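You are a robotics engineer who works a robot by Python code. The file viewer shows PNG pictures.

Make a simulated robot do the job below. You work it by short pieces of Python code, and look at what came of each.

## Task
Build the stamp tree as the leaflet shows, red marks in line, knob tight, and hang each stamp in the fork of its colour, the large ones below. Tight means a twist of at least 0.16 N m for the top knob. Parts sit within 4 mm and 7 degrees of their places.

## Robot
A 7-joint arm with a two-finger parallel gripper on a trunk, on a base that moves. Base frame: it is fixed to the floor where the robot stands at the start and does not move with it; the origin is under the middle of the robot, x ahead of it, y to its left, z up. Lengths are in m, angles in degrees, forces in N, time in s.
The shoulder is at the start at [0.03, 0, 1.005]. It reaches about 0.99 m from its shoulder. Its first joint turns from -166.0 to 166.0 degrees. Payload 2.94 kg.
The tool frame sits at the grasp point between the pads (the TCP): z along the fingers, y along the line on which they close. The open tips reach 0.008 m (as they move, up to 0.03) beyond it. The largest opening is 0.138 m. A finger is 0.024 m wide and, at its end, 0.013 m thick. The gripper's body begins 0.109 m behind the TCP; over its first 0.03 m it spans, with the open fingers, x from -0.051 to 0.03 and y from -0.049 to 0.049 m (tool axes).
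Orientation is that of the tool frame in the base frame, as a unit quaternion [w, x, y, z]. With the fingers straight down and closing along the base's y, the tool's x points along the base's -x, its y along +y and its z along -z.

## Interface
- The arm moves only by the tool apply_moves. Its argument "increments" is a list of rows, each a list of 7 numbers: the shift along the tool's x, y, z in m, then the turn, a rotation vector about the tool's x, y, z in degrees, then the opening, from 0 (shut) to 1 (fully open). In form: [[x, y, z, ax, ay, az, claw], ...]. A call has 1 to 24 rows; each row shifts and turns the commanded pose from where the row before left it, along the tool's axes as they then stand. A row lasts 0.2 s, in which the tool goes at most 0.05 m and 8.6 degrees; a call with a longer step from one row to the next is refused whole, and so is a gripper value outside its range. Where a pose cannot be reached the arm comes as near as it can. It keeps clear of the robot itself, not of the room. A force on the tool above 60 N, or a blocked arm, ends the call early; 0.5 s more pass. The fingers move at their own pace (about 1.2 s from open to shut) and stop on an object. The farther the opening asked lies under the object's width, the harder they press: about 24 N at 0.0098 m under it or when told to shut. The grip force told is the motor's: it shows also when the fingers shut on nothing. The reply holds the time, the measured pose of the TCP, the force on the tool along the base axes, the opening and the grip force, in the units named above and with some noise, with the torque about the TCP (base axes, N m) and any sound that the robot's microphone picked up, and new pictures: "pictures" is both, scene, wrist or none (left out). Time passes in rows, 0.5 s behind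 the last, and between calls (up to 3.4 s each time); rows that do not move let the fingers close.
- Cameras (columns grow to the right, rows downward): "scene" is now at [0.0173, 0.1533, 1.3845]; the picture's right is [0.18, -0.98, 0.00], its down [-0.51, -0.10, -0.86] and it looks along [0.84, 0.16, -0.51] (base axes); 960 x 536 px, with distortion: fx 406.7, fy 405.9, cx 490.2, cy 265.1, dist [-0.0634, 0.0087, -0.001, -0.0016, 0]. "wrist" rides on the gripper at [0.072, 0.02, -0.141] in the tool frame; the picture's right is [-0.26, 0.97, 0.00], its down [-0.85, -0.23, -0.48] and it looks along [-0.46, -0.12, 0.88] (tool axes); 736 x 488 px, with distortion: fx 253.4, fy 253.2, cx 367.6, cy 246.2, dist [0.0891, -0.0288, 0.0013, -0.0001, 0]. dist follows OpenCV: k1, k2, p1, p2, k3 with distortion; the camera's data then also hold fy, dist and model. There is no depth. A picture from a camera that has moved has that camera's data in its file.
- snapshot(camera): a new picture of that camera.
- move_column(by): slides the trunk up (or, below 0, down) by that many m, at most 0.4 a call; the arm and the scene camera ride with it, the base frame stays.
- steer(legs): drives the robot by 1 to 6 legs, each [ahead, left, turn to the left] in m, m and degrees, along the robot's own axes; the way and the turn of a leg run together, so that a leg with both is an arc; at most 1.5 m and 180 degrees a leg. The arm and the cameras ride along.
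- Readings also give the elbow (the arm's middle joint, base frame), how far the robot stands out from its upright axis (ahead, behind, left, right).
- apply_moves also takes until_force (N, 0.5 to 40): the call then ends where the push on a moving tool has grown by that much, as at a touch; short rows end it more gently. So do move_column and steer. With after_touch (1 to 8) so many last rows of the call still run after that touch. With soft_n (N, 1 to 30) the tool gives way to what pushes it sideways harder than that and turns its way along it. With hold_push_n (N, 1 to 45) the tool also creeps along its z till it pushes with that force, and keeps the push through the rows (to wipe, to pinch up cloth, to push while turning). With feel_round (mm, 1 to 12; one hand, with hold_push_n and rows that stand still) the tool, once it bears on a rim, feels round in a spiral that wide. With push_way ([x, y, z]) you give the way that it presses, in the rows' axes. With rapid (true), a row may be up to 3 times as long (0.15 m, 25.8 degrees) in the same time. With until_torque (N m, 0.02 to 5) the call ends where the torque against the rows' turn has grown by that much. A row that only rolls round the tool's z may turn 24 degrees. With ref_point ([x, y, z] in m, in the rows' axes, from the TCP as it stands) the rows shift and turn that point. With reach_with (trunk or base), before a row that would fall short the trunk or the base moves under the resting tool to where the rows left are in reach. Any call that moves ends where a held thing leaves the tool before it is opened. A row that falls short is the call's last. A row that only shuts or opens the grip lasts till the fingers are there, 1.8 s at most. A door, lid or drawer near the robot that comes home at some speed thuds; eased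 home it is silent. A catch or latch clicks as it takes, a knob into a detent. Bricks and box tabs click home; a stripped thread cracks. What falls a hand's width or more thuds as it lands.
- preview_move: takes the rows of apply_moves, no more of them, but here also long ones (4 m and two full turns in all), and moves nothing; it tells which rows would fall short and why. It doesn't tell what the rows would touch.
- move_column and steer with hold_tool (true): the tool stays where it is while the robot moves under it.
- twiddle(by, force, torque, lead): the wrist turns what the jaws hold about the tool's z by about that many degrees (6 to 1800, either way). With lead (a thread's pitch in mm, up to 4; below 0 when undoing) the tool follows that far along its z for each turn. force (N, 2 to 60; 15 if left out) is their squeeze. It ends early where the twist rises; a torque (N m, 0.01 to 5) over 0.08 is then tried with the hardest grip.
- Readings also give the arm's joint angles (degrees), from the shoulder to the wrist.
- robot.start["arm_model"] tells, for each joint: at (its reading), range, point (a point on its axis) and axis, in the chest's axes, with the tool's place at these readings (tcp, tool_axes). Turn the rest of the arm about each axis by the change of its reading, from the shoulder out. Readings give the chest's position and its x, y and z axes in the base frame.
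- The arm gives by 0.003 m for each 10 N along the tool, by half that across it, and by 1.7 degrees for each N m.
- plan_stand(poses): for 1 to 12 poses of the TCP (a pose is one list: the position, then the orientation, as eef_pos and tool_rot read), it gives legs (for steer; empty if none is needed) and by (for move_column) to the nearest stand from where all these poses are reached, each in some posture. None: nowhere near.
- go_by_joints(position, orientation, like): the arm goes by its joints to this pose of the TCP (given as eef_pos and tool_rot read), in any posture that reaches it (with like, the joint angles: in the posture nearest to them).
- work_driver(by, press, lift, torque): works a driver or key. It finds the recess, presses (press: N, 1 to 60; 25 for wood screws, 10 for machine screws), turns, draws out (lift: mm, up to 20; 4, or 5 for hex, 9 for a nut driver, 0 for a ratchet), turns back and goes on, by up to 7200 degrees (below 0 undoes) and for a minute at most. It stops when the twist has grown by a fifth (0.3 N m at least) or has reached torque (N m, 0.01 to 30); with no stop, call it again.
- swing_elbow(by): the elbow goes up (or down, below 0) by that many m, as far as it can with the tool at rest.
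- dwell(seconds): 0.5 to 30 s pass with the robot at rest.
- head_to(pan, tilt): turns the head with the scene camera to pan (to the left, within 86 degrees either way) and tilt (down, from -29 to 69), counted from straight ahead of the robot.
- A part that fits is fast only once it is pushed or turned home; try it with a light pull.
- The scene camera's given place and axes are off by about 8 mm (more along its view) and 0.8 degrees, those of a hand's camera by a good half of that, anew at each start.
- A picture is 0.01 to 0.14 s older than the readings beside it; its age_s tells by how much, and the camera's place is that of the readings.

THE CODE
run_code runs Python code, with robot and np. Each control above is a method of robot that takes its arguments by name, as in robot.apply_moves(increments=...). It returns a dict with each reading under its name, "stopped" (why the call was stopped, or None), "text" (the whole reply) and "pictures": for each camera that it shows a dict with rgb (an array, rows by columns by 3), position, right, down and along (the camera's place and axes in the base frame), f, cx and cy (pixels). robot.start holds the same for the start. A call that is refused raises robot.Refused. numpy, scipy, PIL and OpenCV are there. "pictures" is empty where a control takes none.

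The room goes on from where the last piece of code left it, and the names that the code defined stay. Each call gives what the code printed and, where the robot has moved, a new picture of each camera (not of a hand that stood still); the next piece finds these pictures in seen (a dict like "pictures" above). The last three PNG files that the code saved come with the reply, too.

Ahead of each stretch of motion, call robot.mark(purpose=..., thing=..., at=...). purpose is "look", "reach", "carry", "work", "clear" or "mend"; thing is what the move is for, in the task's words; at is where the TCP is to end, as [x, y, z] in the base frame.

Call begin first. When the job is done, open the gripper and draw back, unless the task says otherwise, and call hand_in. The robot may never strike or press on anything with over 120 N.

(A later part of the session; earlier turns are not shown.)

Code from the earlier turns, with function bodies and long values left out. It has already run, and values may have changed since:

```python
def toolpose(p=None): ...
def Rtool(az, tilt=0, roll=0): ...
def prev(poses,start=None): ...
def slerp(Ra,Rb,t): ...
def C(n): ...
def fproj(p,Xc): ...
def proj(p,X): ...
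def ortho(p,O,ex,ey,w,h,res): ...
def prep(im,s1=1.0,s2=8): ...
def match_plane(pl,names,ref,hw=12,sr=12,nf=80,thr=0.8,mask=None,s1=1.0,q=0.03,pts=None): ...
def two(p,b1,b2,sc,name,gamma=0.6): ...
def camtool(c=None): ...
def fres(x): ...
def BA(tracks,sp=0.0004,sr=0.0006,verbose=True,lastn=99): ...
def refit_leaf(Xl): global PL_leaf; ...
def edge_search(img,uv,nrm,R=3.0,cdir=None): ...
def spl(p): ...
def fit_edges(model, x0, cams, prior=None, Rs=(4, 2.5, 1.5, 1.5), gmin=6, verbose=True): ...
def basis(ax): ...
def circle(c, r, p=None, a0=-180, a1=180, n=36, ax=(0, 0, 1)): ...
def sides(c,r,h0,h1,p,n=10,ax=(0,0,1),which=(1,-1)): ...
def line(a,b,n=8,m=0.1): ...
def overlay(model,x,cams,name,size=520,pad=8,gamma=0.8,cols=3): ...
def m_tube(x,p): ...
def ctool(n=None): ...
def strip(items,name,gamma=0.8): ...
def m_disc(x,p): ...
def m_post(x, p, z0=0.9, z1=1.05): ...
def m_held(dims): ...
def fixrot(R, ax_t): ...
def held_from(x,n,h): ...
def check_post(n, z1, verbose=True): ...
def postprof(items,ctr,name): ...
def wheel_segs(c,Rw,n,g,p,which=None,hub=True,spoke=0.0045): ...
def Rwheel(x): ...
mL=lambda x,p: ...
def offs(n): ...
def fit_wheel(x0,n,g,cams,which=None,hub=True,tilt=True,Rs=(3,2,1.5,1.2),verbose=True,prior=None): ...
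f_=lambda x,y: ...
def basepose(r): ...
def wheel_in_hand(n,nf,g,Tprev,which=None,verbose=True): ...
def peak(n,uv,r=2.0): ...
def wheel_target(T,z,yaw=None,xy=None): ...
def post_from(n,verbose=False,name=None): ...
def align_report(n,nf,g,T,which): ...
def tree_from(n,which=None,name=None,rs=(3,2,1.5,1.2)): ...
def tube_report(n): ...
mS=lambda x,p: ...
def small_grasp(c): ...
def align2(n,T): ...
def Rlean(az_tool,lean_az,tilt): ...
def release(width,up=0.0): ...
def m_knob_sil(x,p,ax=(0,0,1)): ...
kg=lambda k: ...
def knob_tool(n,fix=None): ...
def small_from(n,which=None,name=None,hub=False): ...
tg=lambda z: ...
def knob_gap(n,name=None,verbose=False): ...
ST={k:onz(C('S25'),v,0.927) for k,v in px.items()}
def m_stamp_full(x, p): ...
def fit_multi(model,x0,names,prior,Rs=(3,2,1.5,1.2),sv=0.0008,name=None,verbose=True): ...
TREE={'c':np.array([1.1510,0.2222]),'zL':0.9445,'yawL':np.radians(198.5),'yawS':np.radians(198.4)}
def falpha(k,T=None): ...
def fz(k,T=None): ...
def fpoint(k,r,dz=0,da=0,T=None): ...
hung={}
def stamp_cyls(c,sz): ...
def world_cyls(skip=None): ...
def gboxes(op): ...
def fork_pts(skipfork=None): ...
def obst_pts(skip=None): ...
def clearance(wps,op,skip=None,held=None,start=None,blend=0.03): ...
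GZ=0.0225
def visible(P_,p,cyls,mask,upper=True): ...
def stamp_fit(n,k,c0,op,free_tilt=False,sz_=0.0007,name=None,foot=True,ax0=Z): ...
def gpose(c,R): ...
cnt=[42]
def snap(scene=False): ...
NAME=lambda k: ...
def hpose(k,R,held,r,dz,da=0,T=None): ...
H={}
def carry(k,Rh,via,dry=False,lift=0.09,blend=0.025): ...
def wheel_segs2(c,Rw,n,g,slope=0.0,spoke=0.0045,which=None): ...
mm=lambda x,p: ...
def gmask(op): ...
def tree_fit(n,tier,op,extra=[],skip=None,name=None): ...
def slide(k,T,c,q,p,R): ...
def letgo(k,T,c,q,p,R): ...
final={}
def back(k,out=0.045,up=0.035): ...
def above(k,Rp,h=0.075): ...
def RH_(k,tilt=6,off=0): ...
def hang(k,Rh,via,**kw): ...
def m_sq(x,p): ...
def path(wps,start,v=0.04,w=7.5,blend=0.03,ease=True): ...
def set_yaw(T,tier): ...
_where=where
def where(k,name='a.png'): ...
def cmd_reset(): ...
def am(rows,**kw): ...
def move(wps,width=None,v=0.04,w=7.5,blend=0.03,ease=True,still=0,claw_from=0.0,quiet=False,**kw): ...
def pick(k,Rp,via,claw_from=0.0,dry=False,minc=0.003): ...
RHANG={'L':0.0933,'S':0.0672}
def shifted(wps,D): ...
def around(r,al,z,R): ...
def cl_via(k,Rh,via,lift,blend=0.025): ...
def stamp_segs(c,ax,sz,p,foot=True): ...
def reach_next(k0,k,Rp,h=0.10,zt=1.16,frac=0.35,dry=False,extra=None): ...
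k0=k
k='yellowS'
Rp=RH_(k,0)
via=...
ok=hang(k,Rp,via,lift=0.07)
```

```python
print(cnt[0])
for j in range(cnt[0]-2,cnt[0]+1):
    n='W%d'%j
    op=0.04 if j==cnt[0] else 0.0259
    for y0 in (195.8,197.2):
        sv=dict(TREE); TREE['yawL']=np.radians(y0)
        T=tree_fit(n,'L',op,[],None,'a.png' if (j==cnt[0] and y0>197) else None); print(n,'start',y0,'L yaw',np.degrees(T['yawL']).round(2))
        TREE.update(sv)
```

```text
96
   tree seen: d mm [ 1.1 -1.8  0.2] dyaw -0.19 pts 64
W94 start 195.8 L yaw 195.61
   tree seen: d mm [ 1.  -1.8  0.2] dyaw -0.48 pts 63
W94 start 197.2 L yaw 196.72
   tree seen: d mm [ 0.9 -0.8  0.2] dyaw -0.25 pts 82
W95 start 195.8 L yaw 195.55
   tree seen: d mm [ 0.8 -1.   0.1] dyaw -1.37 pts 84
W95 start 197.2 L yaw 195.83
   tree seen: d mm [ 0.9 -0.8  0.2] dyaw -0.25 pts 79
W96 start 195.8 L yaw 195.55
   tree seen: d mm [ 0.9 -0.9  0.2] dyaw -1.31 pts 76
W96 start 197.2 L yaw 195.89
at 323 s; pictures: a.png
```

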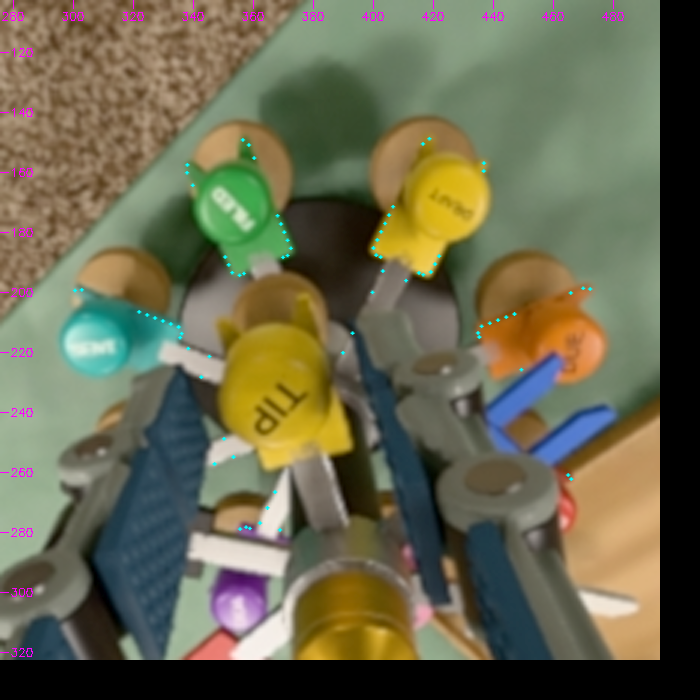

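```python
TREE['yawL']=np.radians(195.7); TREE['yawS']=np.radians(197.18)
def set_yaw(T,tier):
    TREE['yaw'+tier]=T['yaw'+tier]
    for k_ in hung: hung[k_]=fpoint(k_,final[k_][0] if k_ in final else RHANG[k_[-1]])
set_yaw(TREE,'S')
def where(k,name='a.png'):
    out=_where(k,name)
    if abs(out[0]['yaw'+k[-1]]-TREE['yaw'+k[-1]])>np.radians(0.4): set_yaw(out[0],k[-1]); print('   wheel yaw now',np.degrees(TREE['yaw'+k[-1]]))
    return out
k0='yellowS'; k='blueS'; Rp=RH_(k,0)
p,R=toolpose()
b=back(k0,0.015,0.035)
via=[b,around(0.125,300,1.11,Rtool(145,0)),above(k,Rp,0.085)]
cl=clearance(via[1:]+[above(k,Rp,0.04)],0.04,start=b); print(cl[0])
if cl[0][0]>0.014:
    ok=pick(k,Rp,via); print(ok)
    if ok:
        via=[(0.15,0.008,-8)]
        print(cl_via(k,Rp,via,0.09)); carry(k,Rp,via,lift=0.09,dry=True)
```

```text
(np.float64(0.0158), 0.09, array([1.227, 0.2  , 1.07 ]), array([-0.011, -0.033,  0.046]))
blueS reach: clear (np.float64(0.0073), 0.02, array([1.215, 0.195, 1.07 ]), array([-0.007,  0.013,  0.03 ])) every row is in reach
      (14 rows, off command (array([ 0.5,  1.4, -0.6]), array([0.36, 0.18, 0.38])))
   stamp seen d mm [-1.5  0.2  0.4] hand err [ 0.5  1.4 -0.6]
   grip None 0.0253 9.5 [0.7, 0.2, 0.2] [-20.7, 23.8, 3.2, 132.6, -2.8, 23.9, 23.1] (array([1.3, 1.2, 0.8]), array([-0.03,  0.2 ,  0.  ]))
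   in hand mm [-0.9 -0.4 34.8] tilt deg [0.3 0.4]
True
[(np.float64(0.0492), 0.0, array([0.961, 0.008, 0.929]), array([-0.054,  0.062,  0.02 ])), (np.float64(0.0553), 0.97, array([1.164, 0.14 , 1.048]))]
blueS carry: clear hand (np.float64(0.0141), 0.97, array([1.186, 0.147, 1.048]), array([-0.015, -0.012,  0.044])) stamp (np.float64(0.0106), 0.97, array([1.186, 0.147, 1.048])) every row is in reach
at 328 s; pictures: scene, wrist, a.png, b.png
```

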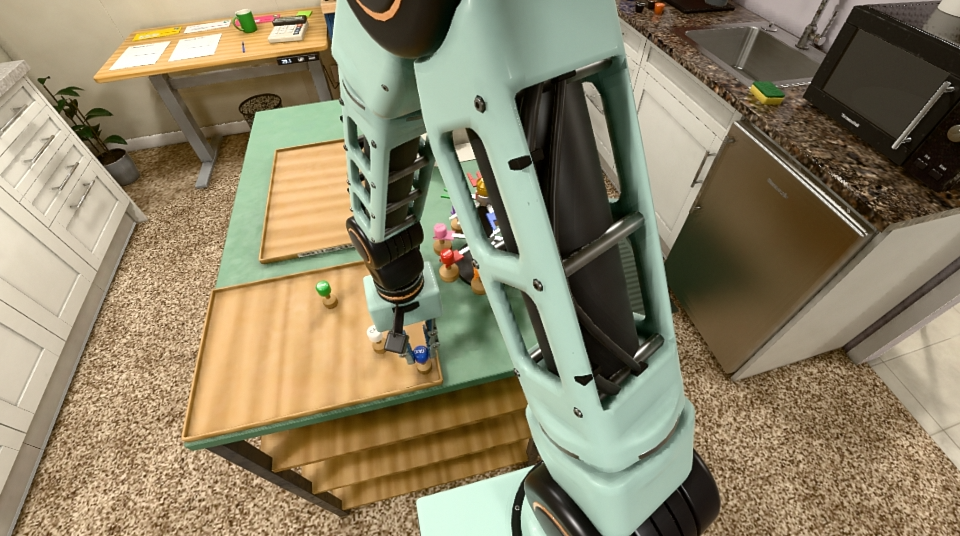

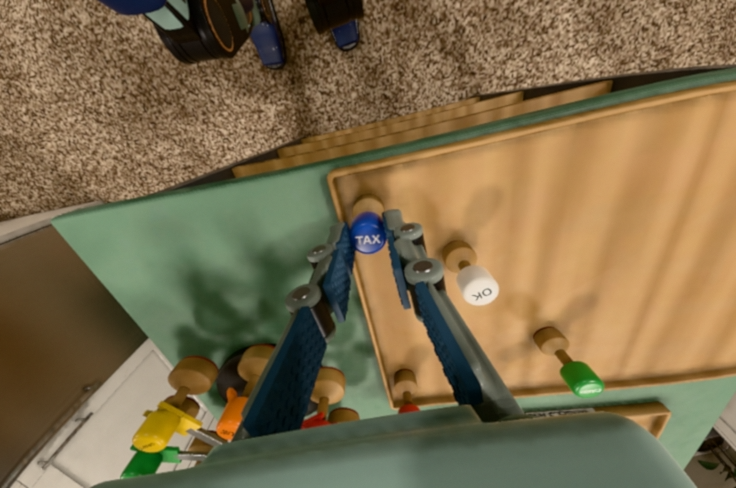

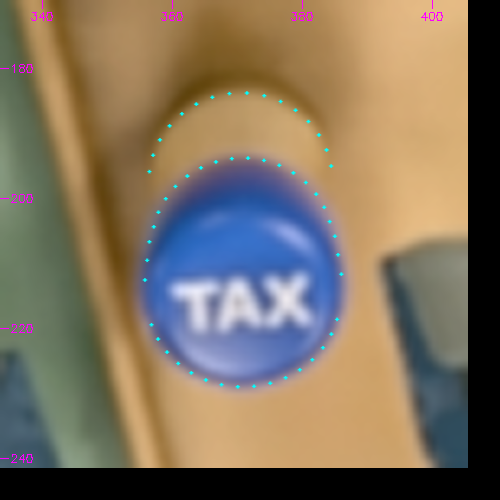

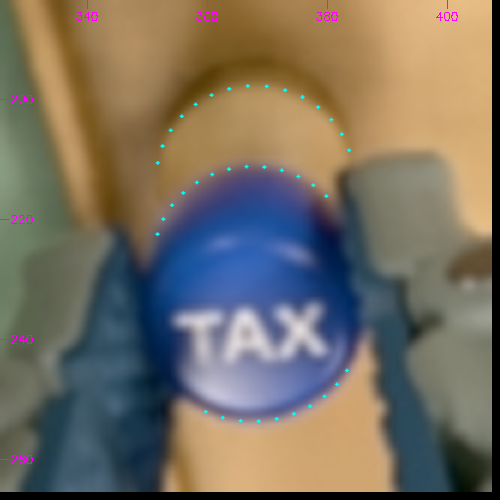

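```python
via=[(0.135,0.008,-3)]
ok=hang(k,Rp,via,lift=0.08); print(ok)
```

```text
blueS carry: clear hand (np.float64(0.0141), 0.97, array([1.186, 0.147, 1.048]), array([-0.015, -0.012,  0.044])) stamp (np.float64(0.0106), 0.97, array([1.186, 0.147, 1.048])) every row is in reach
      (12 rows, off command (array([ 0.5,  0.5, -0.2]), array([-0.02, -0.16, -0.21])))
    None [-0.5, 0.9, -0.7] 0.0253 [-1.7, 16.2, -7.6, 110.0, 2.4, 54.0, -10.2] hand err [ 2.8 -1.8 -0.1]
   tree seen: d mm [ 1.2 -1.4  0.1] dyaw -0.43 pts 106
   stamp r,t,dz mm: seen [96.8  2.2  7.2] by grip [96.9  2.2  6.9] tilt [ 0.3 -0.7]
   wheel yaw now 196.745215309076
      (7 rows, off command (array([ 0.1, -0.1,  0.2]), array([ 0.02, -0.06, -0.14])))
   slide None [0.0, -1.1, -0.7] [-0.04, -0.01, 0.0]
   tree seen: d mm [-0.1 -1.3  0.7] dyaw -0.80 pts 91
   stamp r,t,dz mm: seen [68.2  0.1  1. ] by grip [68.2  0.2  0.8] tilt [ 0.  -0.8]
   wheel yaw now 195.94107479878696
   tree seen: d mm [-0.  -1.3  0.6] dyaw 0.25 pts 78
   let go 0.0396 | hangs at r,t,dz [69.1 -1.7 -0.1] tilt [-0.6 -2.7] []
True
at 333 s; pictures: scene, wrist, a.png, b.png, c.png
```

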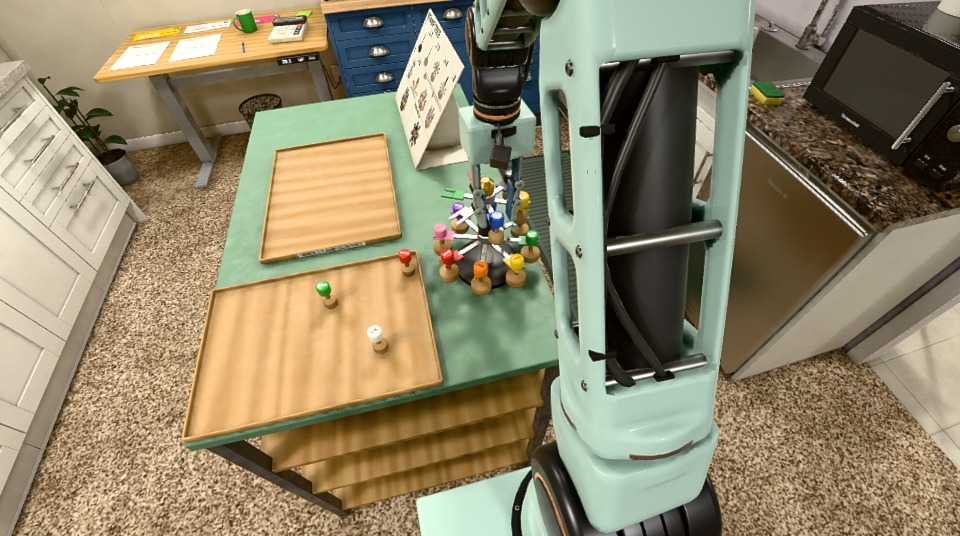

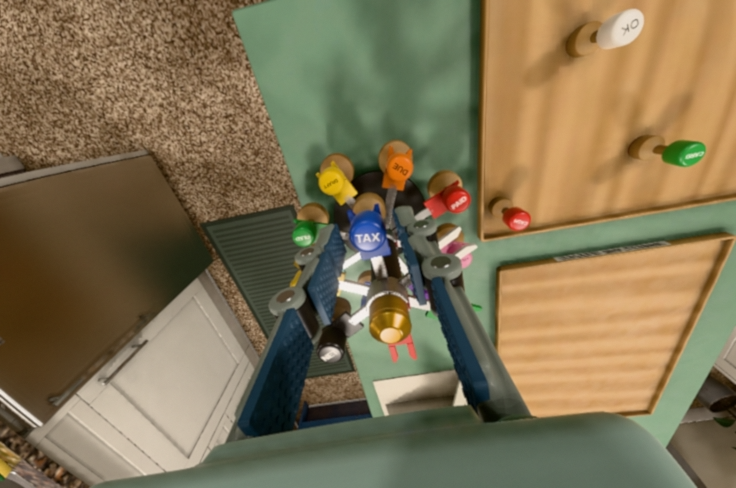

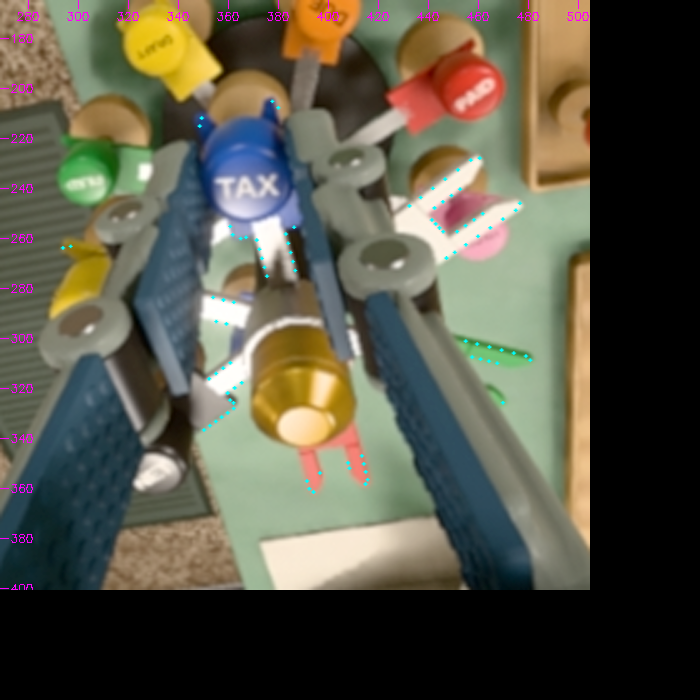

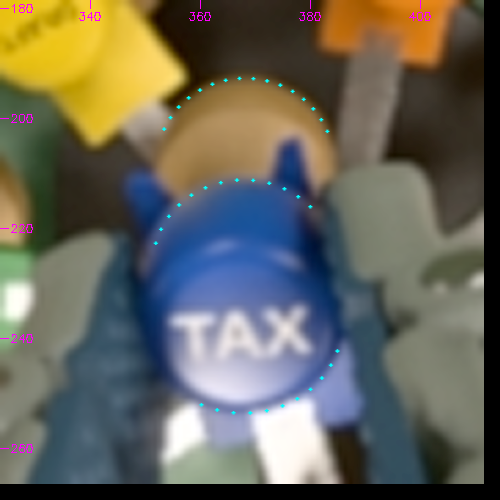

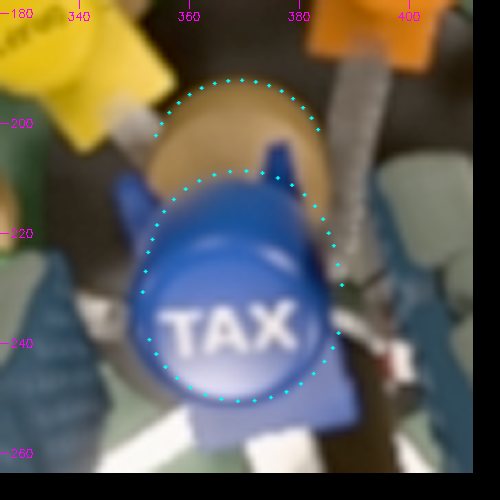

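```python
final['blueS']=np.array([0.0683,0,0])
k0='blueS'; k='whiteS'; Rp=RH_(k,0)
b=back(k0,0.02,0.035)
via=[b,around(0.15,255,1.10,Rtool(85,0)),above(k,Rp,0.085)]
cl=clearance(via[1:]+[above(k,Rp,0.04)],0.04,start=b); print(cl[0])
if cl[0][0]>0.014:
    ok=pick(k,Rp,via); print(ok)
    if ok:
        via=[(0.14,0.008,0)]
        print(cl_via(k,Rp,via,0.08)); carry(k,Rp,via,lift=0.08,dry=True)
```

```text
(np.float64(0.019), 0.05, array([1.175, 0.146, 1.07 ]), array([-0.023, -0.021,  0.046]))
whiteS reach: clear (np.float64(0.0071), 0.02, array([1.182, 0.158, 1.07 ]), array([-0.007, -0.013,  0.03 ])) every row is in reach
      (14 rows, off command (array([1.2, 0.9, 0.4]), array([-0.19,  0.01, -0.04])))
   stamp seen d mm [0.9 2.2 0.4] hand err [1.2 0.9 0.4]
   grip None 0.0251 9.3 [-0.8, 0.7, -0.4] [-33.2, 31.7, -4.6, 116.2, 4.2, 32.0, 83.6] (array([0.2, 0.3, 0. ]), array([ 0.17, -0.04, -0.06]))
   in hand mm [-0.4 -0.4 35.5] tilt deg [-0.9  0.3]
True
[(np.float64(0.0487), 0.97, array([1.085, 0.171, 1.048]), array([-0.058,  0.011,  0.045])), (np.float64(0.0475), 0.97, array([1.085, 0.171, 1.048]))]
whiteS carry: clear hand (np.float64(0.0146), 0.97, array([1.102, 0.155, 1.048]), array([-0.014, -0.012,  0.044])) stamp (np.float64(0.0106), 0.97, array([1.085, 0.171, 1.048])) every row is in reach
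at 338 s; pictures: scene, wrist, a.png, b.png
```

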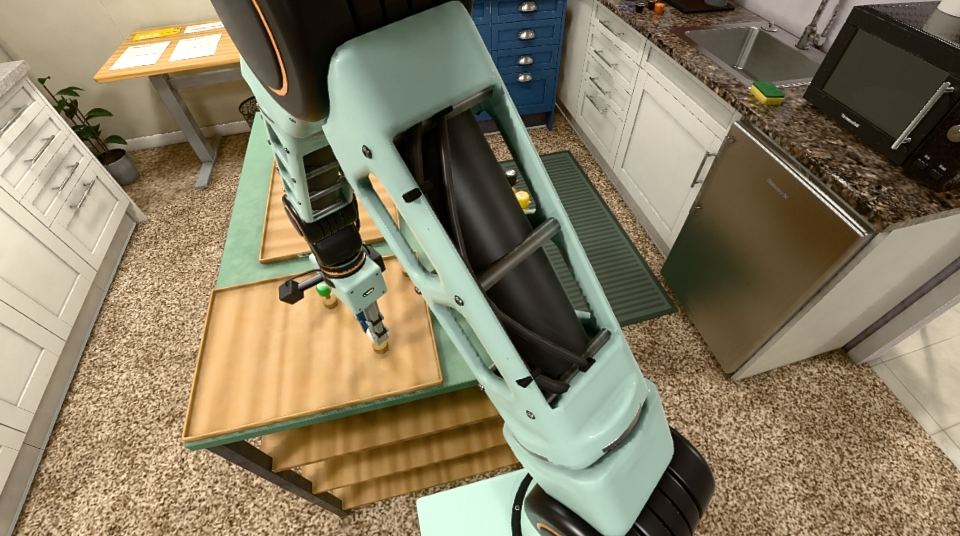

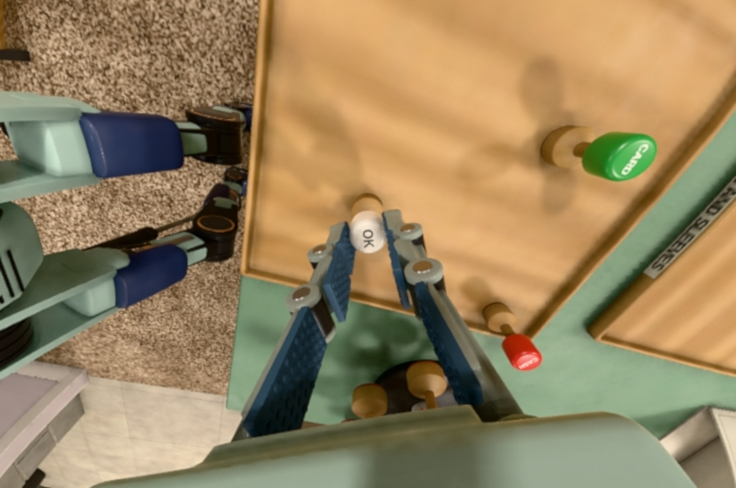

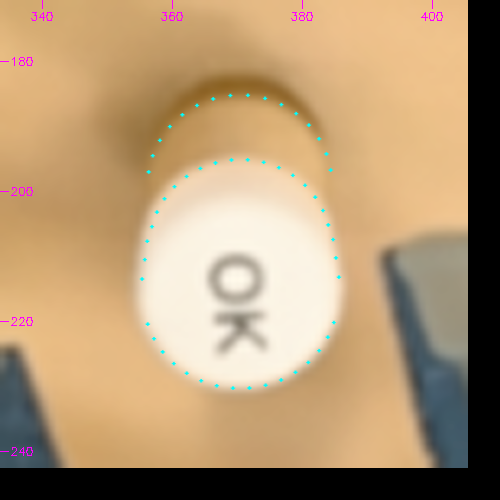

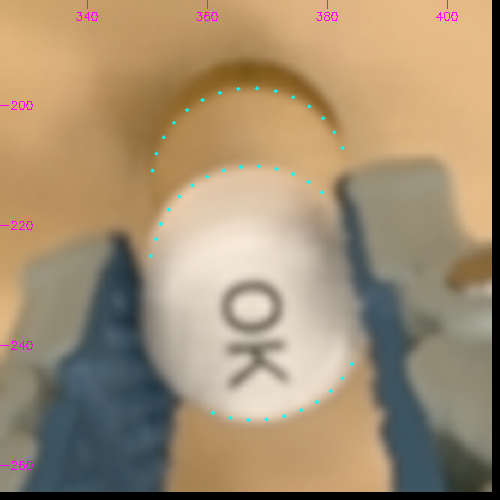

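```python
ok=hang(k,Rp,via,lift=0.08); print(ok)
```

```text
whiteS carry: clear hand (np.float64(0.0146), 0.97, array([1.102, 0.155, 1.048]), array([-0.014, -0.012,  0.044])) stamp (np.float64(0.0106), 0.97, array([1.085, 0.171, 1.048])) every row is in reach
      (12 rows, off command (array([ 0.6,  0. , -0.2]), array([0.35, 0.04, 0.  ])))
    None [0.5, 0.1, -0.8] 0.0251 [-14.7, 22.6, -10.9, 100.7, 4.9, 56.9, 59.9] hand err [-0.9 -0.9 -0.8]
   tree seen: d mm [-0.3 -0.4  0.2] dyaw -0.19 pts 95
   stamp r,t,dz mm: seen [96.7  0.1  6.5] by grip [96.7  0.1  6. ] tilt [-1.7  0. ]
      (7 rows, off command (array([-3. , -1.6, -0.6]), array([ 0.21,  0.11, -0.09])))
   slide None [0.1, 0.0, -0.1] [-0.01, -0.03, 0.03]
   tree seen: d mm [ 0.8  0.1 -0.2] dyaw -0.10 pts 86
   stamp r,t,dz mm: seen [70.1 -0.5  1.5] by grip [70.  -0.6  1.3] tilt [-1.9  0.4]
   off its seat: trimming
      (1 rows, off command (array([-1.3, -1.4,  2.2]), array([ 0.29, -0.02, -0.07])))
   tree seen: d mm [0.6 0.6 0.1] dyaw 0.05 pts 89
   stamp r,t,dz mm: seen [67.6  0.8  0.6] by grip [67.5  0.3  0.7] tilt [-1.6 -0.3]
   tree seen: d mm [-1.2  0.1 -0. ] dyaw 0.08 pts 68
   let go 0.0399 | hangs at r,t,dz [66.9  1.6  0.1] tilt [-0.5 -1.1] []
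True
at 344 s; pictures: scene, wrist, a.png, b.png, c.png
```

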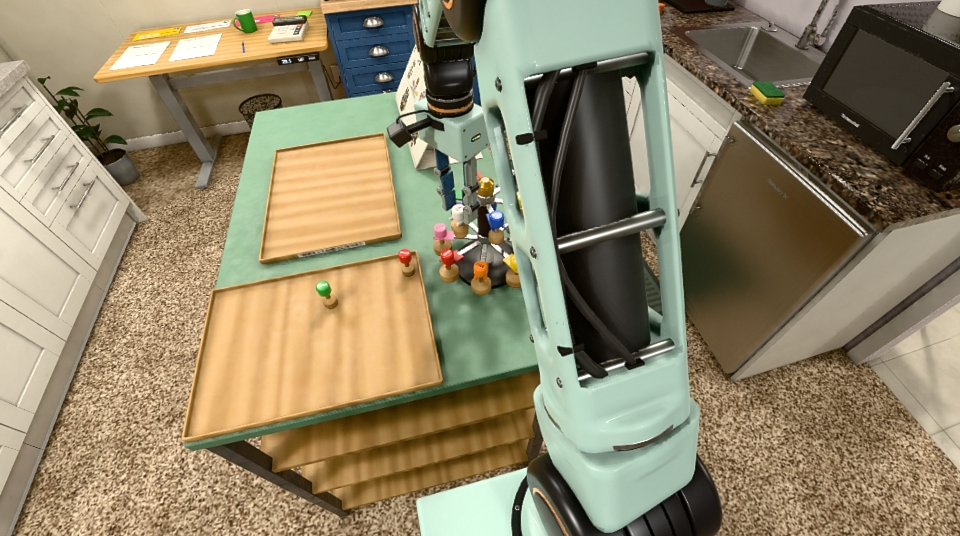

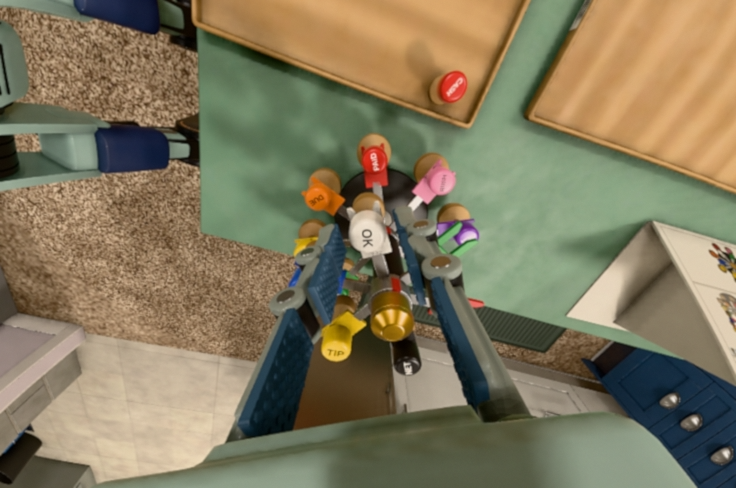

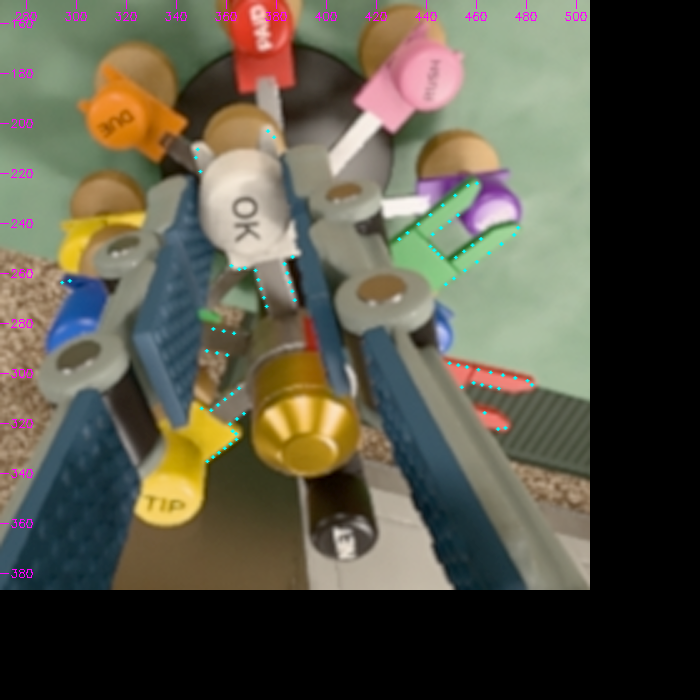

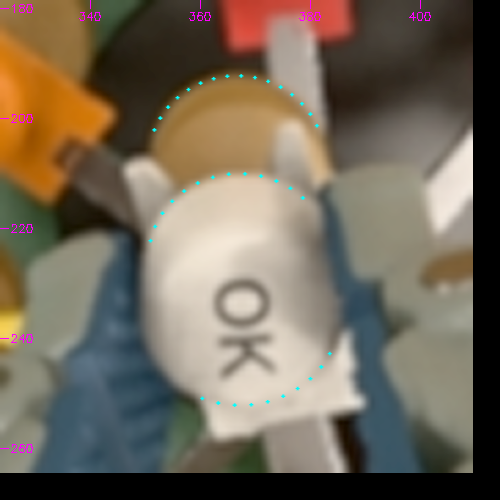

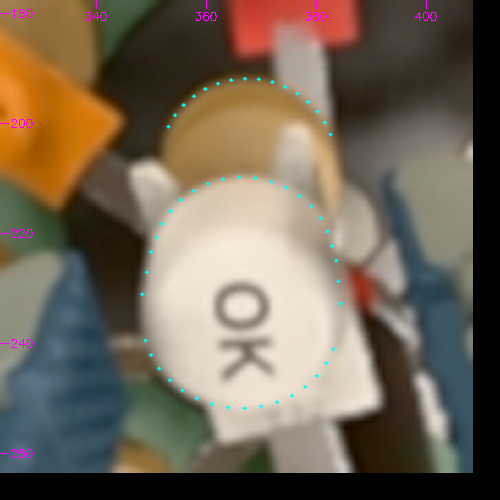

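```python
k0='whiteS'; k='greenS'; Rp=RH_(k,0)
b=back(k0,0.025,0.035)
via=[b,around(0.17,208,1.10,Rtool(25,0)),above(k,Rp,0.085)]
cl=clearance(via[1:]+[above(k,Rp,0.04)],0.04,start=b); print(cl[0])
if cl[0][0]>0.014:
    ok=pick(k,Rp,via); print(ok)
    if ok:
        via=[(0.14,0.008,4)]
        print(cl_via(k,Rp,via,0.08)); carry(k,Rp,via,lift=0.08,dry=True)
```

```text
(np.float64(0.0234), 0.0, array([1.102, 0.161, 1.07 ]), array([-0.022, -0.012,  0.049]))
greenS reach: clear (np.float64(0.0074), 0.02, array([1.115, 0.167, 1.07 ]), array([-0.012, -0.013,  0.029])) every row is in reach
      (14 rows, off command (array([-0.6,  1.6, -0.2]), array([-0.25, -0.27,  0.2 ])))
   stamp seen d mm [-1.5  0.2 -0.7] hand err [-0.6  1.6 -0.2]
   grip None 0.0251 9.4 [0.0, -0.2, 0.5] [-40.7, 50.6, -16.0, 80.4, 16.3, 51.2, 138.3] (array([ 0.4, -0. , -0.1]), array([-0.36, -0.01, -0.12]))
   in hand mm [-0.6 -0.4 37.1] tilt deg [ 0.4 -0.1]
True
[(np.float64(0.0491), 0.97, array([1.074, 0.254, 1.048]), array([-0.058,  0.021,  0.047])), (np.float64(0.046), 0.97, array([1.068, 0.231, 1.048]))]
greenS carry: clear hand (np.float64(0.0163), 0.98, array([1.068, 0.231, 1.048]), array([-0.014, -0.012,  0.046])) stamp (np.float64(0.0106), 0.98, array([1.074, 0.254, 1.048])) every row is in reach
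at 350 s; pictures: scene, wrist, a.png, b.png
```

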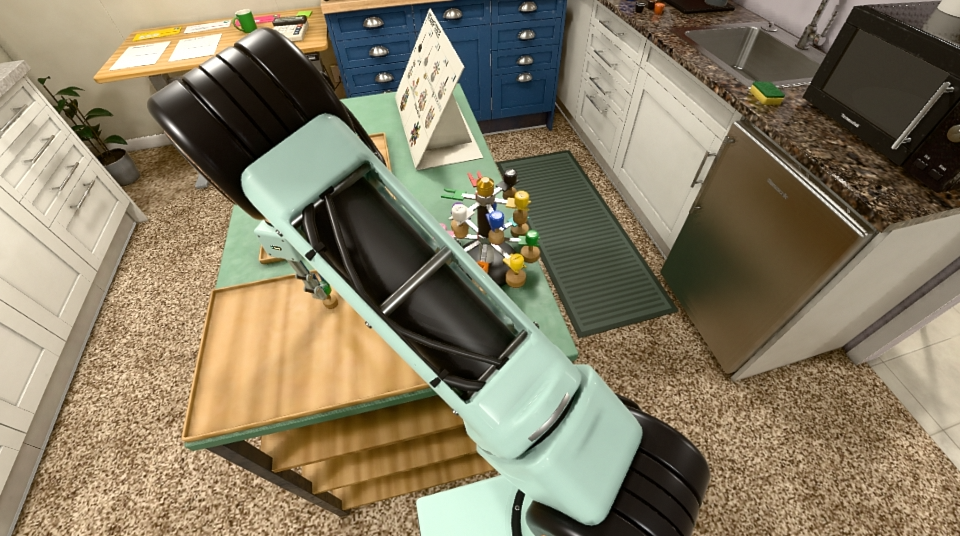

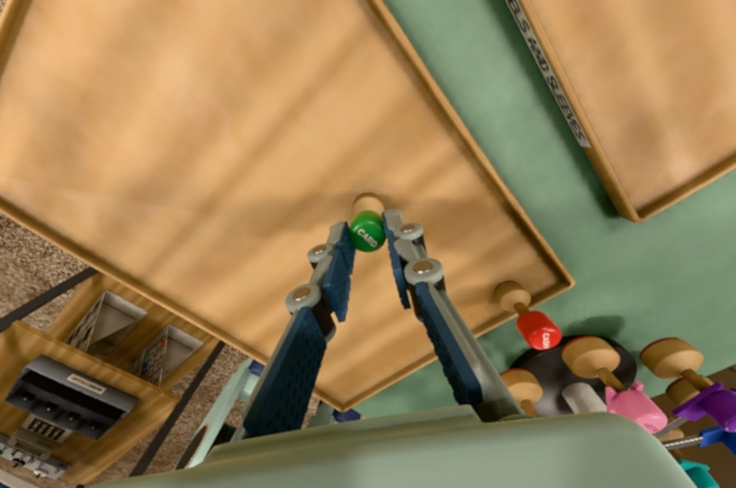

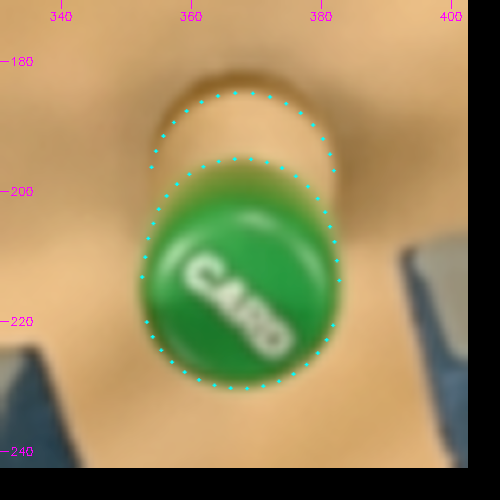

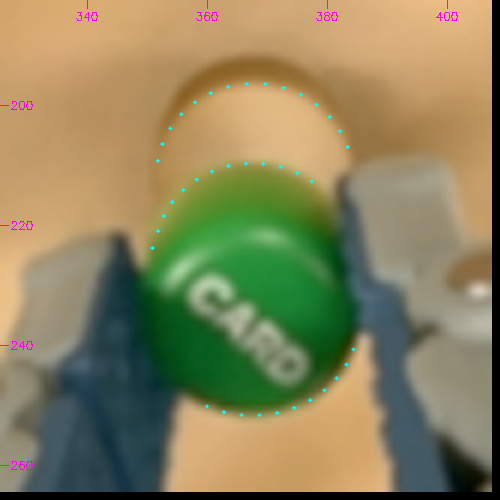

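```python
n='W%d'%cnt[0]; p,R=ctool(n); print(p,toolpose()[0])
x=stamp_fit(n,k,np.r_[(p+GZ*R[:,2])[:2],0.9081],H['op'],True,0.0001,name='b.png')
ax=np.array([x[3],x[4],1]);ax/=np.linalg.norm(ax); print(R.T@(x[:3]-p),np.degrees(x[3:]))
hc=R.T@(x[:3]-p)
if np.linalg.norm(hc-[0,0,0.035])<0.002:
    H['c']=hc; H['ax']=R.T@ax
    ok=carry(k,Rp,via,lift=0.08)
    if ok:
        w=where(k)
        if slide(k,*w): w=where(k)
```

```text
[0.8338 0.1186 0.9443] [0.8338 0.1186 0.9443]
[-0.0002 -0.0003  0.0362] [ 0.0903 -0.018 ]
greenS carry: clear hand (np.float64(0.0154), 0.98, array([1.068, 0.231, 1.048]), array([-0.014, -0.012,  0.045])) stamp (np.float64(0.0106), 0.98, array([1.074, 0.254, 1.048])) every row is in reach
      (13 rows, off command (array([ 0.8, -0.7, -1.6]), array([-0.2 , -0.1 ,  0.24])))
    None [-0.2, -0.9, -0.4] 0.0251 [-18.3, 38.4, -21.0, 76.9, 13.9, 67.5, 113.8] hand err [ 0.2  0.5 -2.3]
   tree seen: d mm [-1.6  1.3 -0.2] dyaw -0.05 pts 91
   stamp r,t,dz mm: seen [93.5  0.5  4.6] by grip [93.9  0.6  4.9] tilt [-0.9  0.7]
      (6 rows, off command (array([-0.4, -0.8,  0.8]), array([-0.12, -0.2 ,  0.17])))
   slide None [-0.1, -0.1, 0.2] [0.0, -0.02, 0.02]
   tree seen: d mm [-0.4  1.6  0.1] dyaw -0.03 pts 72
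   stamp r,t,dz mm: seen [68.9  1.3  2.6] by grip [68.6  1.2  2.4] tilt [0.8 1.4]
at 354 s; pictures: scene, wrist, a.png, b.png
```

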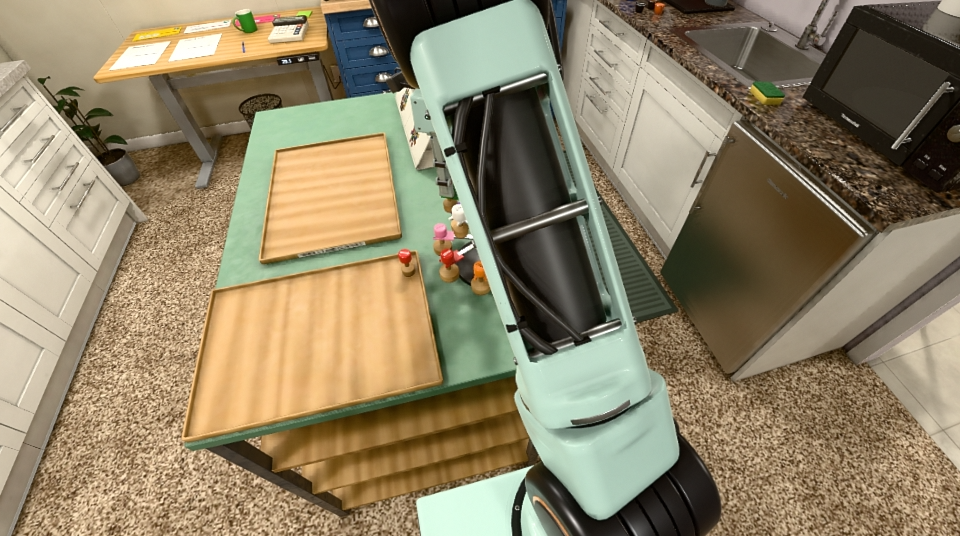

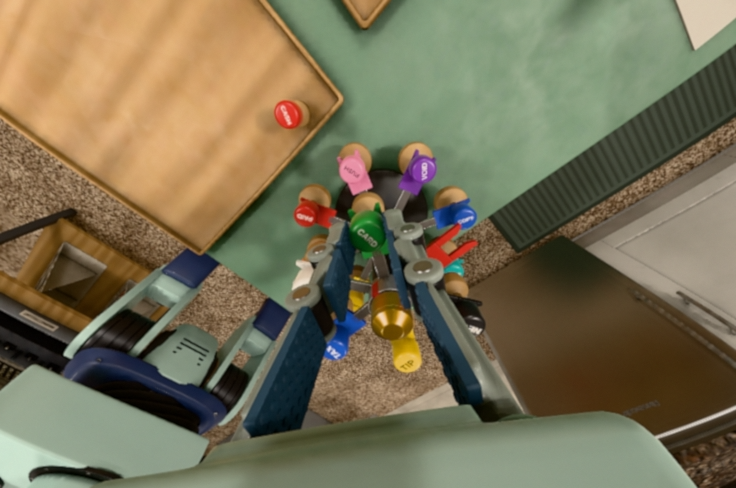

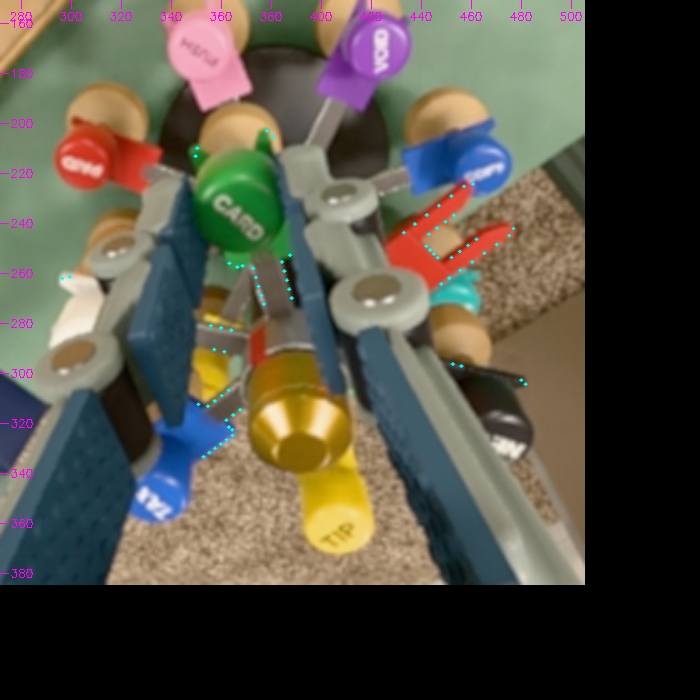

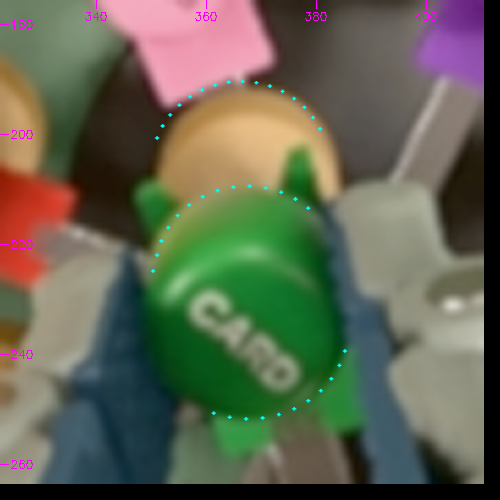

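```python
ok=letgo(k,*w); print(ok)
k0='greenS'; k='redS'
for off in (0,10,20,30,40):
    Rp=RH_(k,0,off); g=gpose(ST[k],Rp)
    print(off,'pick',prev([above(k,Rp,0.1),g]))
    print('   hang',prev([hpose(k,Rp,np.array([0,0,.035]),0.13,0.008),hpose(k,Rp,np.array([0,0,.035]),0.067,0.0)]))
```

```text
off its seat: trimming
      (1 rows, off command (array([ 1.7, -0.3, -0.5]), array([-0.14,  0.01,  0.17])))
   tree seen: d mm [ 0.5  1.5 -0. ] dyaw -0.15 pts 69
   stamp r,t,dz mm: seen [67.5 -0.2  0.7] by grip [67.6 -0.1  0.6] tilt [-0.5  1. ]
   tree seen: d mm [0.4 1.3 0. ] dyaw -0.32 pts 63
   let go 0.0395 | hangs at r,t,dz [68.4  0.2  0.2] tilt [1.5 1. ] []
True
0 pick every row is in reach
   hang every row is in reach
10 pick every row is in reach
   hang every row is in reach
20 pick every row is in reach
   hang every row is in reach
30 pick every row is in reach
   hang every row is in reach
40 pick every row is in reach
   hang every row is in reach
at 355 s; pictures: scene, wrist, a.png, b.png, c.png
```

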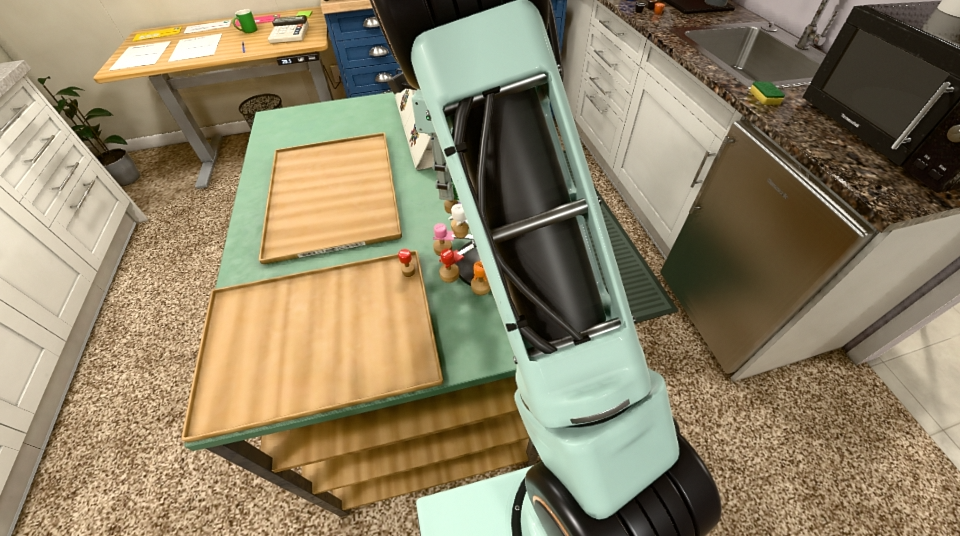

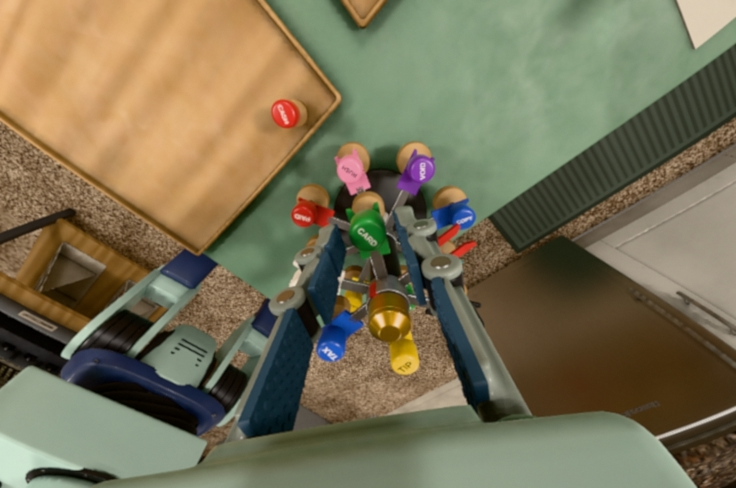

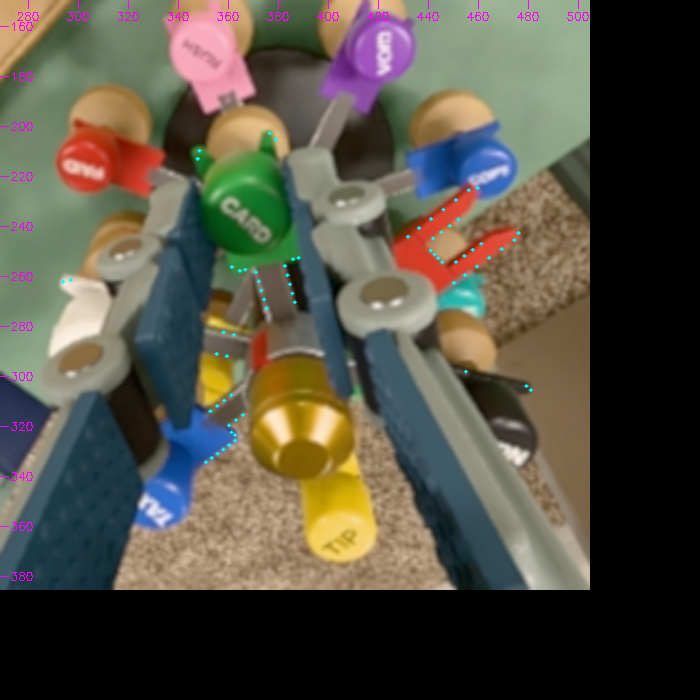

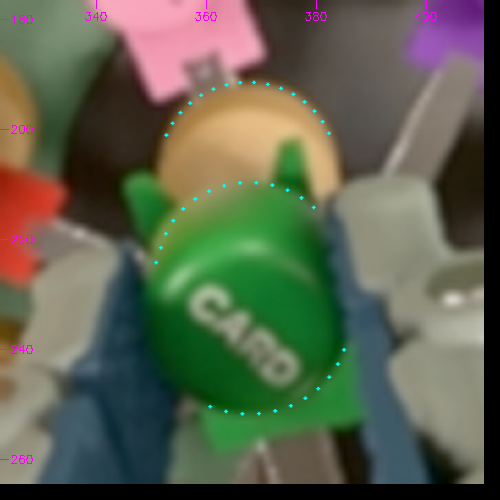

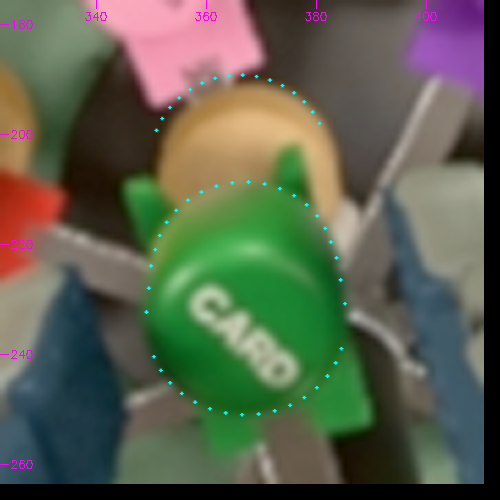

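```python
Rp=Rtool(-28,0)
b=back(k0,0.05,0.02)
via=[b,(above(k,Rp,0.13)[0]+[-0.004,0,0],Rtool(-25,0)),above(k,Rp,0.07)]
cl=clearance(via[1:]+[gpose(ST[k],Rp)],0.04,skip='redS',start=b); print(cl[0])
if cl[0][0]>0.014:
    ok=pick(k,Rp,via); print(ok)
    if ok:
        Rh=RH_(k,0,14)
        via=[(np.r_[fpoint(k,0.165,0.045,62)],Rtool(-35,0)),(0.13,0.01,22),(0.116,0.008,3)]
        print(cl_via(k,Rh,via,0.09)); carry(k,Rh,via,lift=0.09,dry=True)
        print(clearance([hpose(k,Rh,H['c'],0.0672,0.0008)],0.04,k,start=hpose(k,Rh,H['c'],0.096,0.007))[0])
```

```text
(np.float64(0.0224), 0.96, array([1.068, 0.231, 1.048]), array([-0.059,  0.069, -0.105]))
redS reach: clear (np.float64(0.0052), 0.0, array([1.084, 0.226, 1.07 ]), array([-0.009, -0.015,  0.02 ])) every row is in reach
      (10 rows, off command (array([-0.1,  1. , -0.3]), array([0.19, 0.17, 0.03])))
   stamp seen d mm [ 0.8 -0.5 -0.2] hand err [-0.1  1.  -0.3]
   grip None 0.0253 9.8 [0.6, 0.2, -0.1] [-28.0, 48.1, -20.4, 87.0, 19.8, 48.6, 132.9] (array([-1.6, -0.5,  0.3]), array([ 0.28, -0.25, -0.39]))
   in hand mm [-0.8 -0.3 35.6] tilt deg [-0.3 -1.1]
True
[(np.float64(0.0255), 0.97, array([1.117, 0.298, 1.048]), array([-0.032, -0.014,  0.046])), (np.float64(0.0237), 0.97, array([1.117, 0.298, 1.048]))]
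redS carry: clear hand (np.float64(0.0146), 0.98, array([1.117, 0.298, 1.048]), array([-0.011, -0.015,  0.045])) stamp (np.float64(0.0106), 0.98, array([1.14 , 0.304, 1.048])) every row is in reach
(np.float64(0.0099), 0.75, array([1.126, 0.267, 1.048]), array([-0.015, -0.016,  0.038]))
at 360 s; pictures: scene, wrist, a.png, b.png
```

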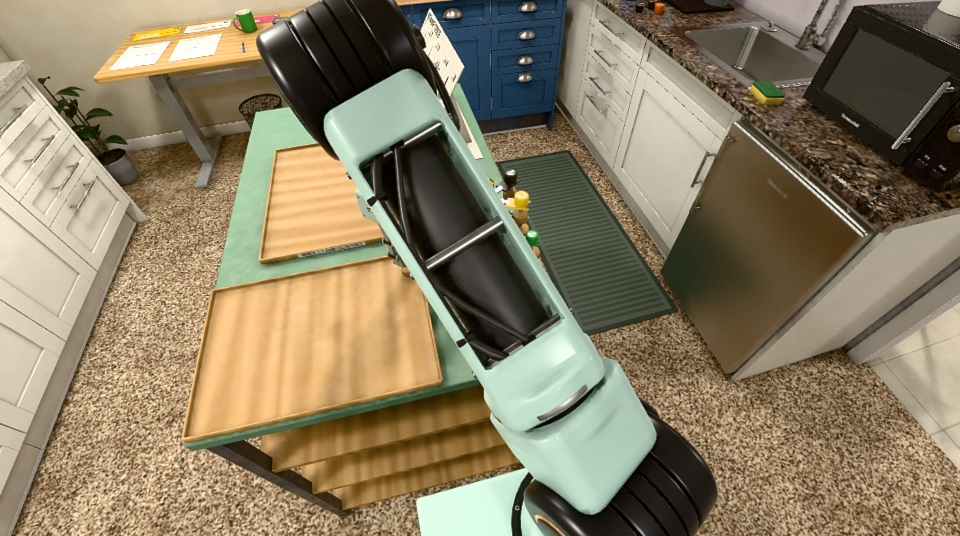

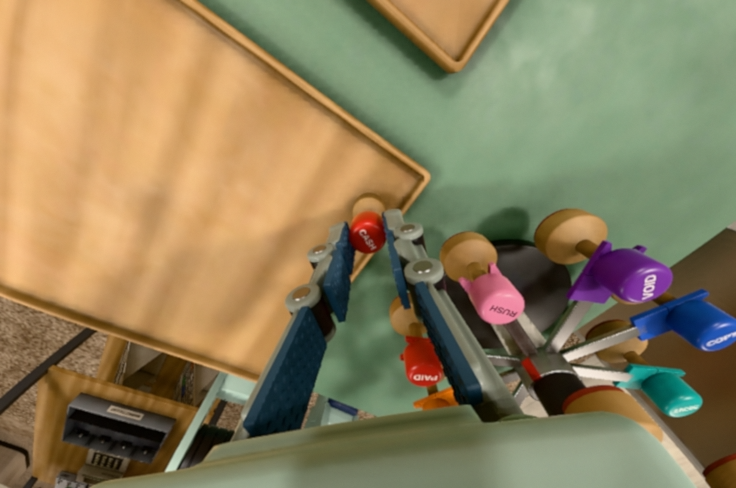

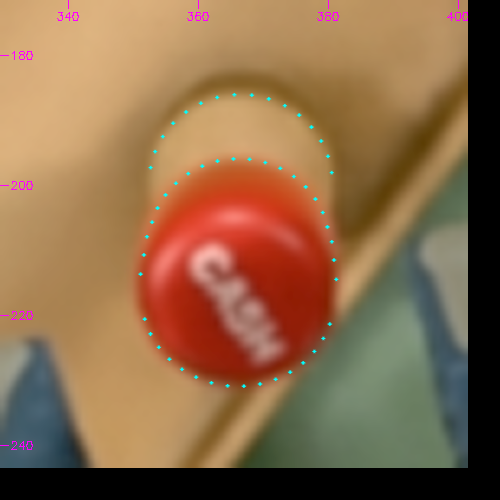

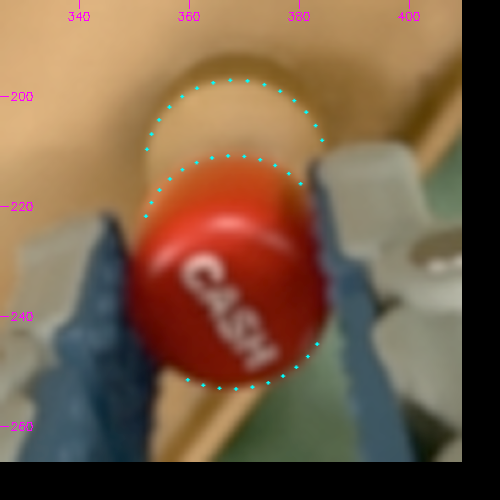

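```python
ok=hang(k,Rh,via,lift=0.09); print(ok)
```

```text
redS carry: clear hand (np.float64(0.0146), 0.98, array([1.117, 0.298, 1.048]), array([-0.011, -0.015,  0.045])) stamp (np.float64(0.0106), 0.98, array([1.14 , 0.304, 1.048])) every row is in reach
      (13 rows, off command (array([-0.6,  0.1, -1.5]), array([ 0.13,  0.03, -0.17])))
    None [0.4, -0.6, 0.4] 0.0253 [-12.2, 48.8, -29.8, 61.0, 22.9, 75.3, 149.4] hand err [-0.9  1.7 -0.9]
   tree seen: d mm [-1.1  0.5  0. ] dyaw -0.31 pts 79
   stamp r,t,dz mm: seen [97.  -0.2  6.4] by grip [97.1  0.   6.1] tilt [-0.3 -0.4]
      (7 rows, off command (array([ 0.5,  1.7, -1. ]), array([ 0.08,  0.04, -0.02])))
   slide None [0.3, -0.4, 0.1] [-0.01, -0.01, 0.04]
   tree seen: d mm [0.6 0.1 0. ] dyaw -0.31 pts 36
   stamp r,t,dz mm: seen [68.4 -1.   0.2] by grip [68.4 -0.7  0.7] tilt [-0.4  0.2]
   tree seen: d mm [ 0.5  0.1 -0. ] dyaw -0.23 pts 63
   let go 0.0396 | hangs at r,t,dz [69.1 -1.2 -0.1] tilt [-0.  1.] []
True
at 366 s; pictures: scene, wrist, a.png, b.png, c.png
```

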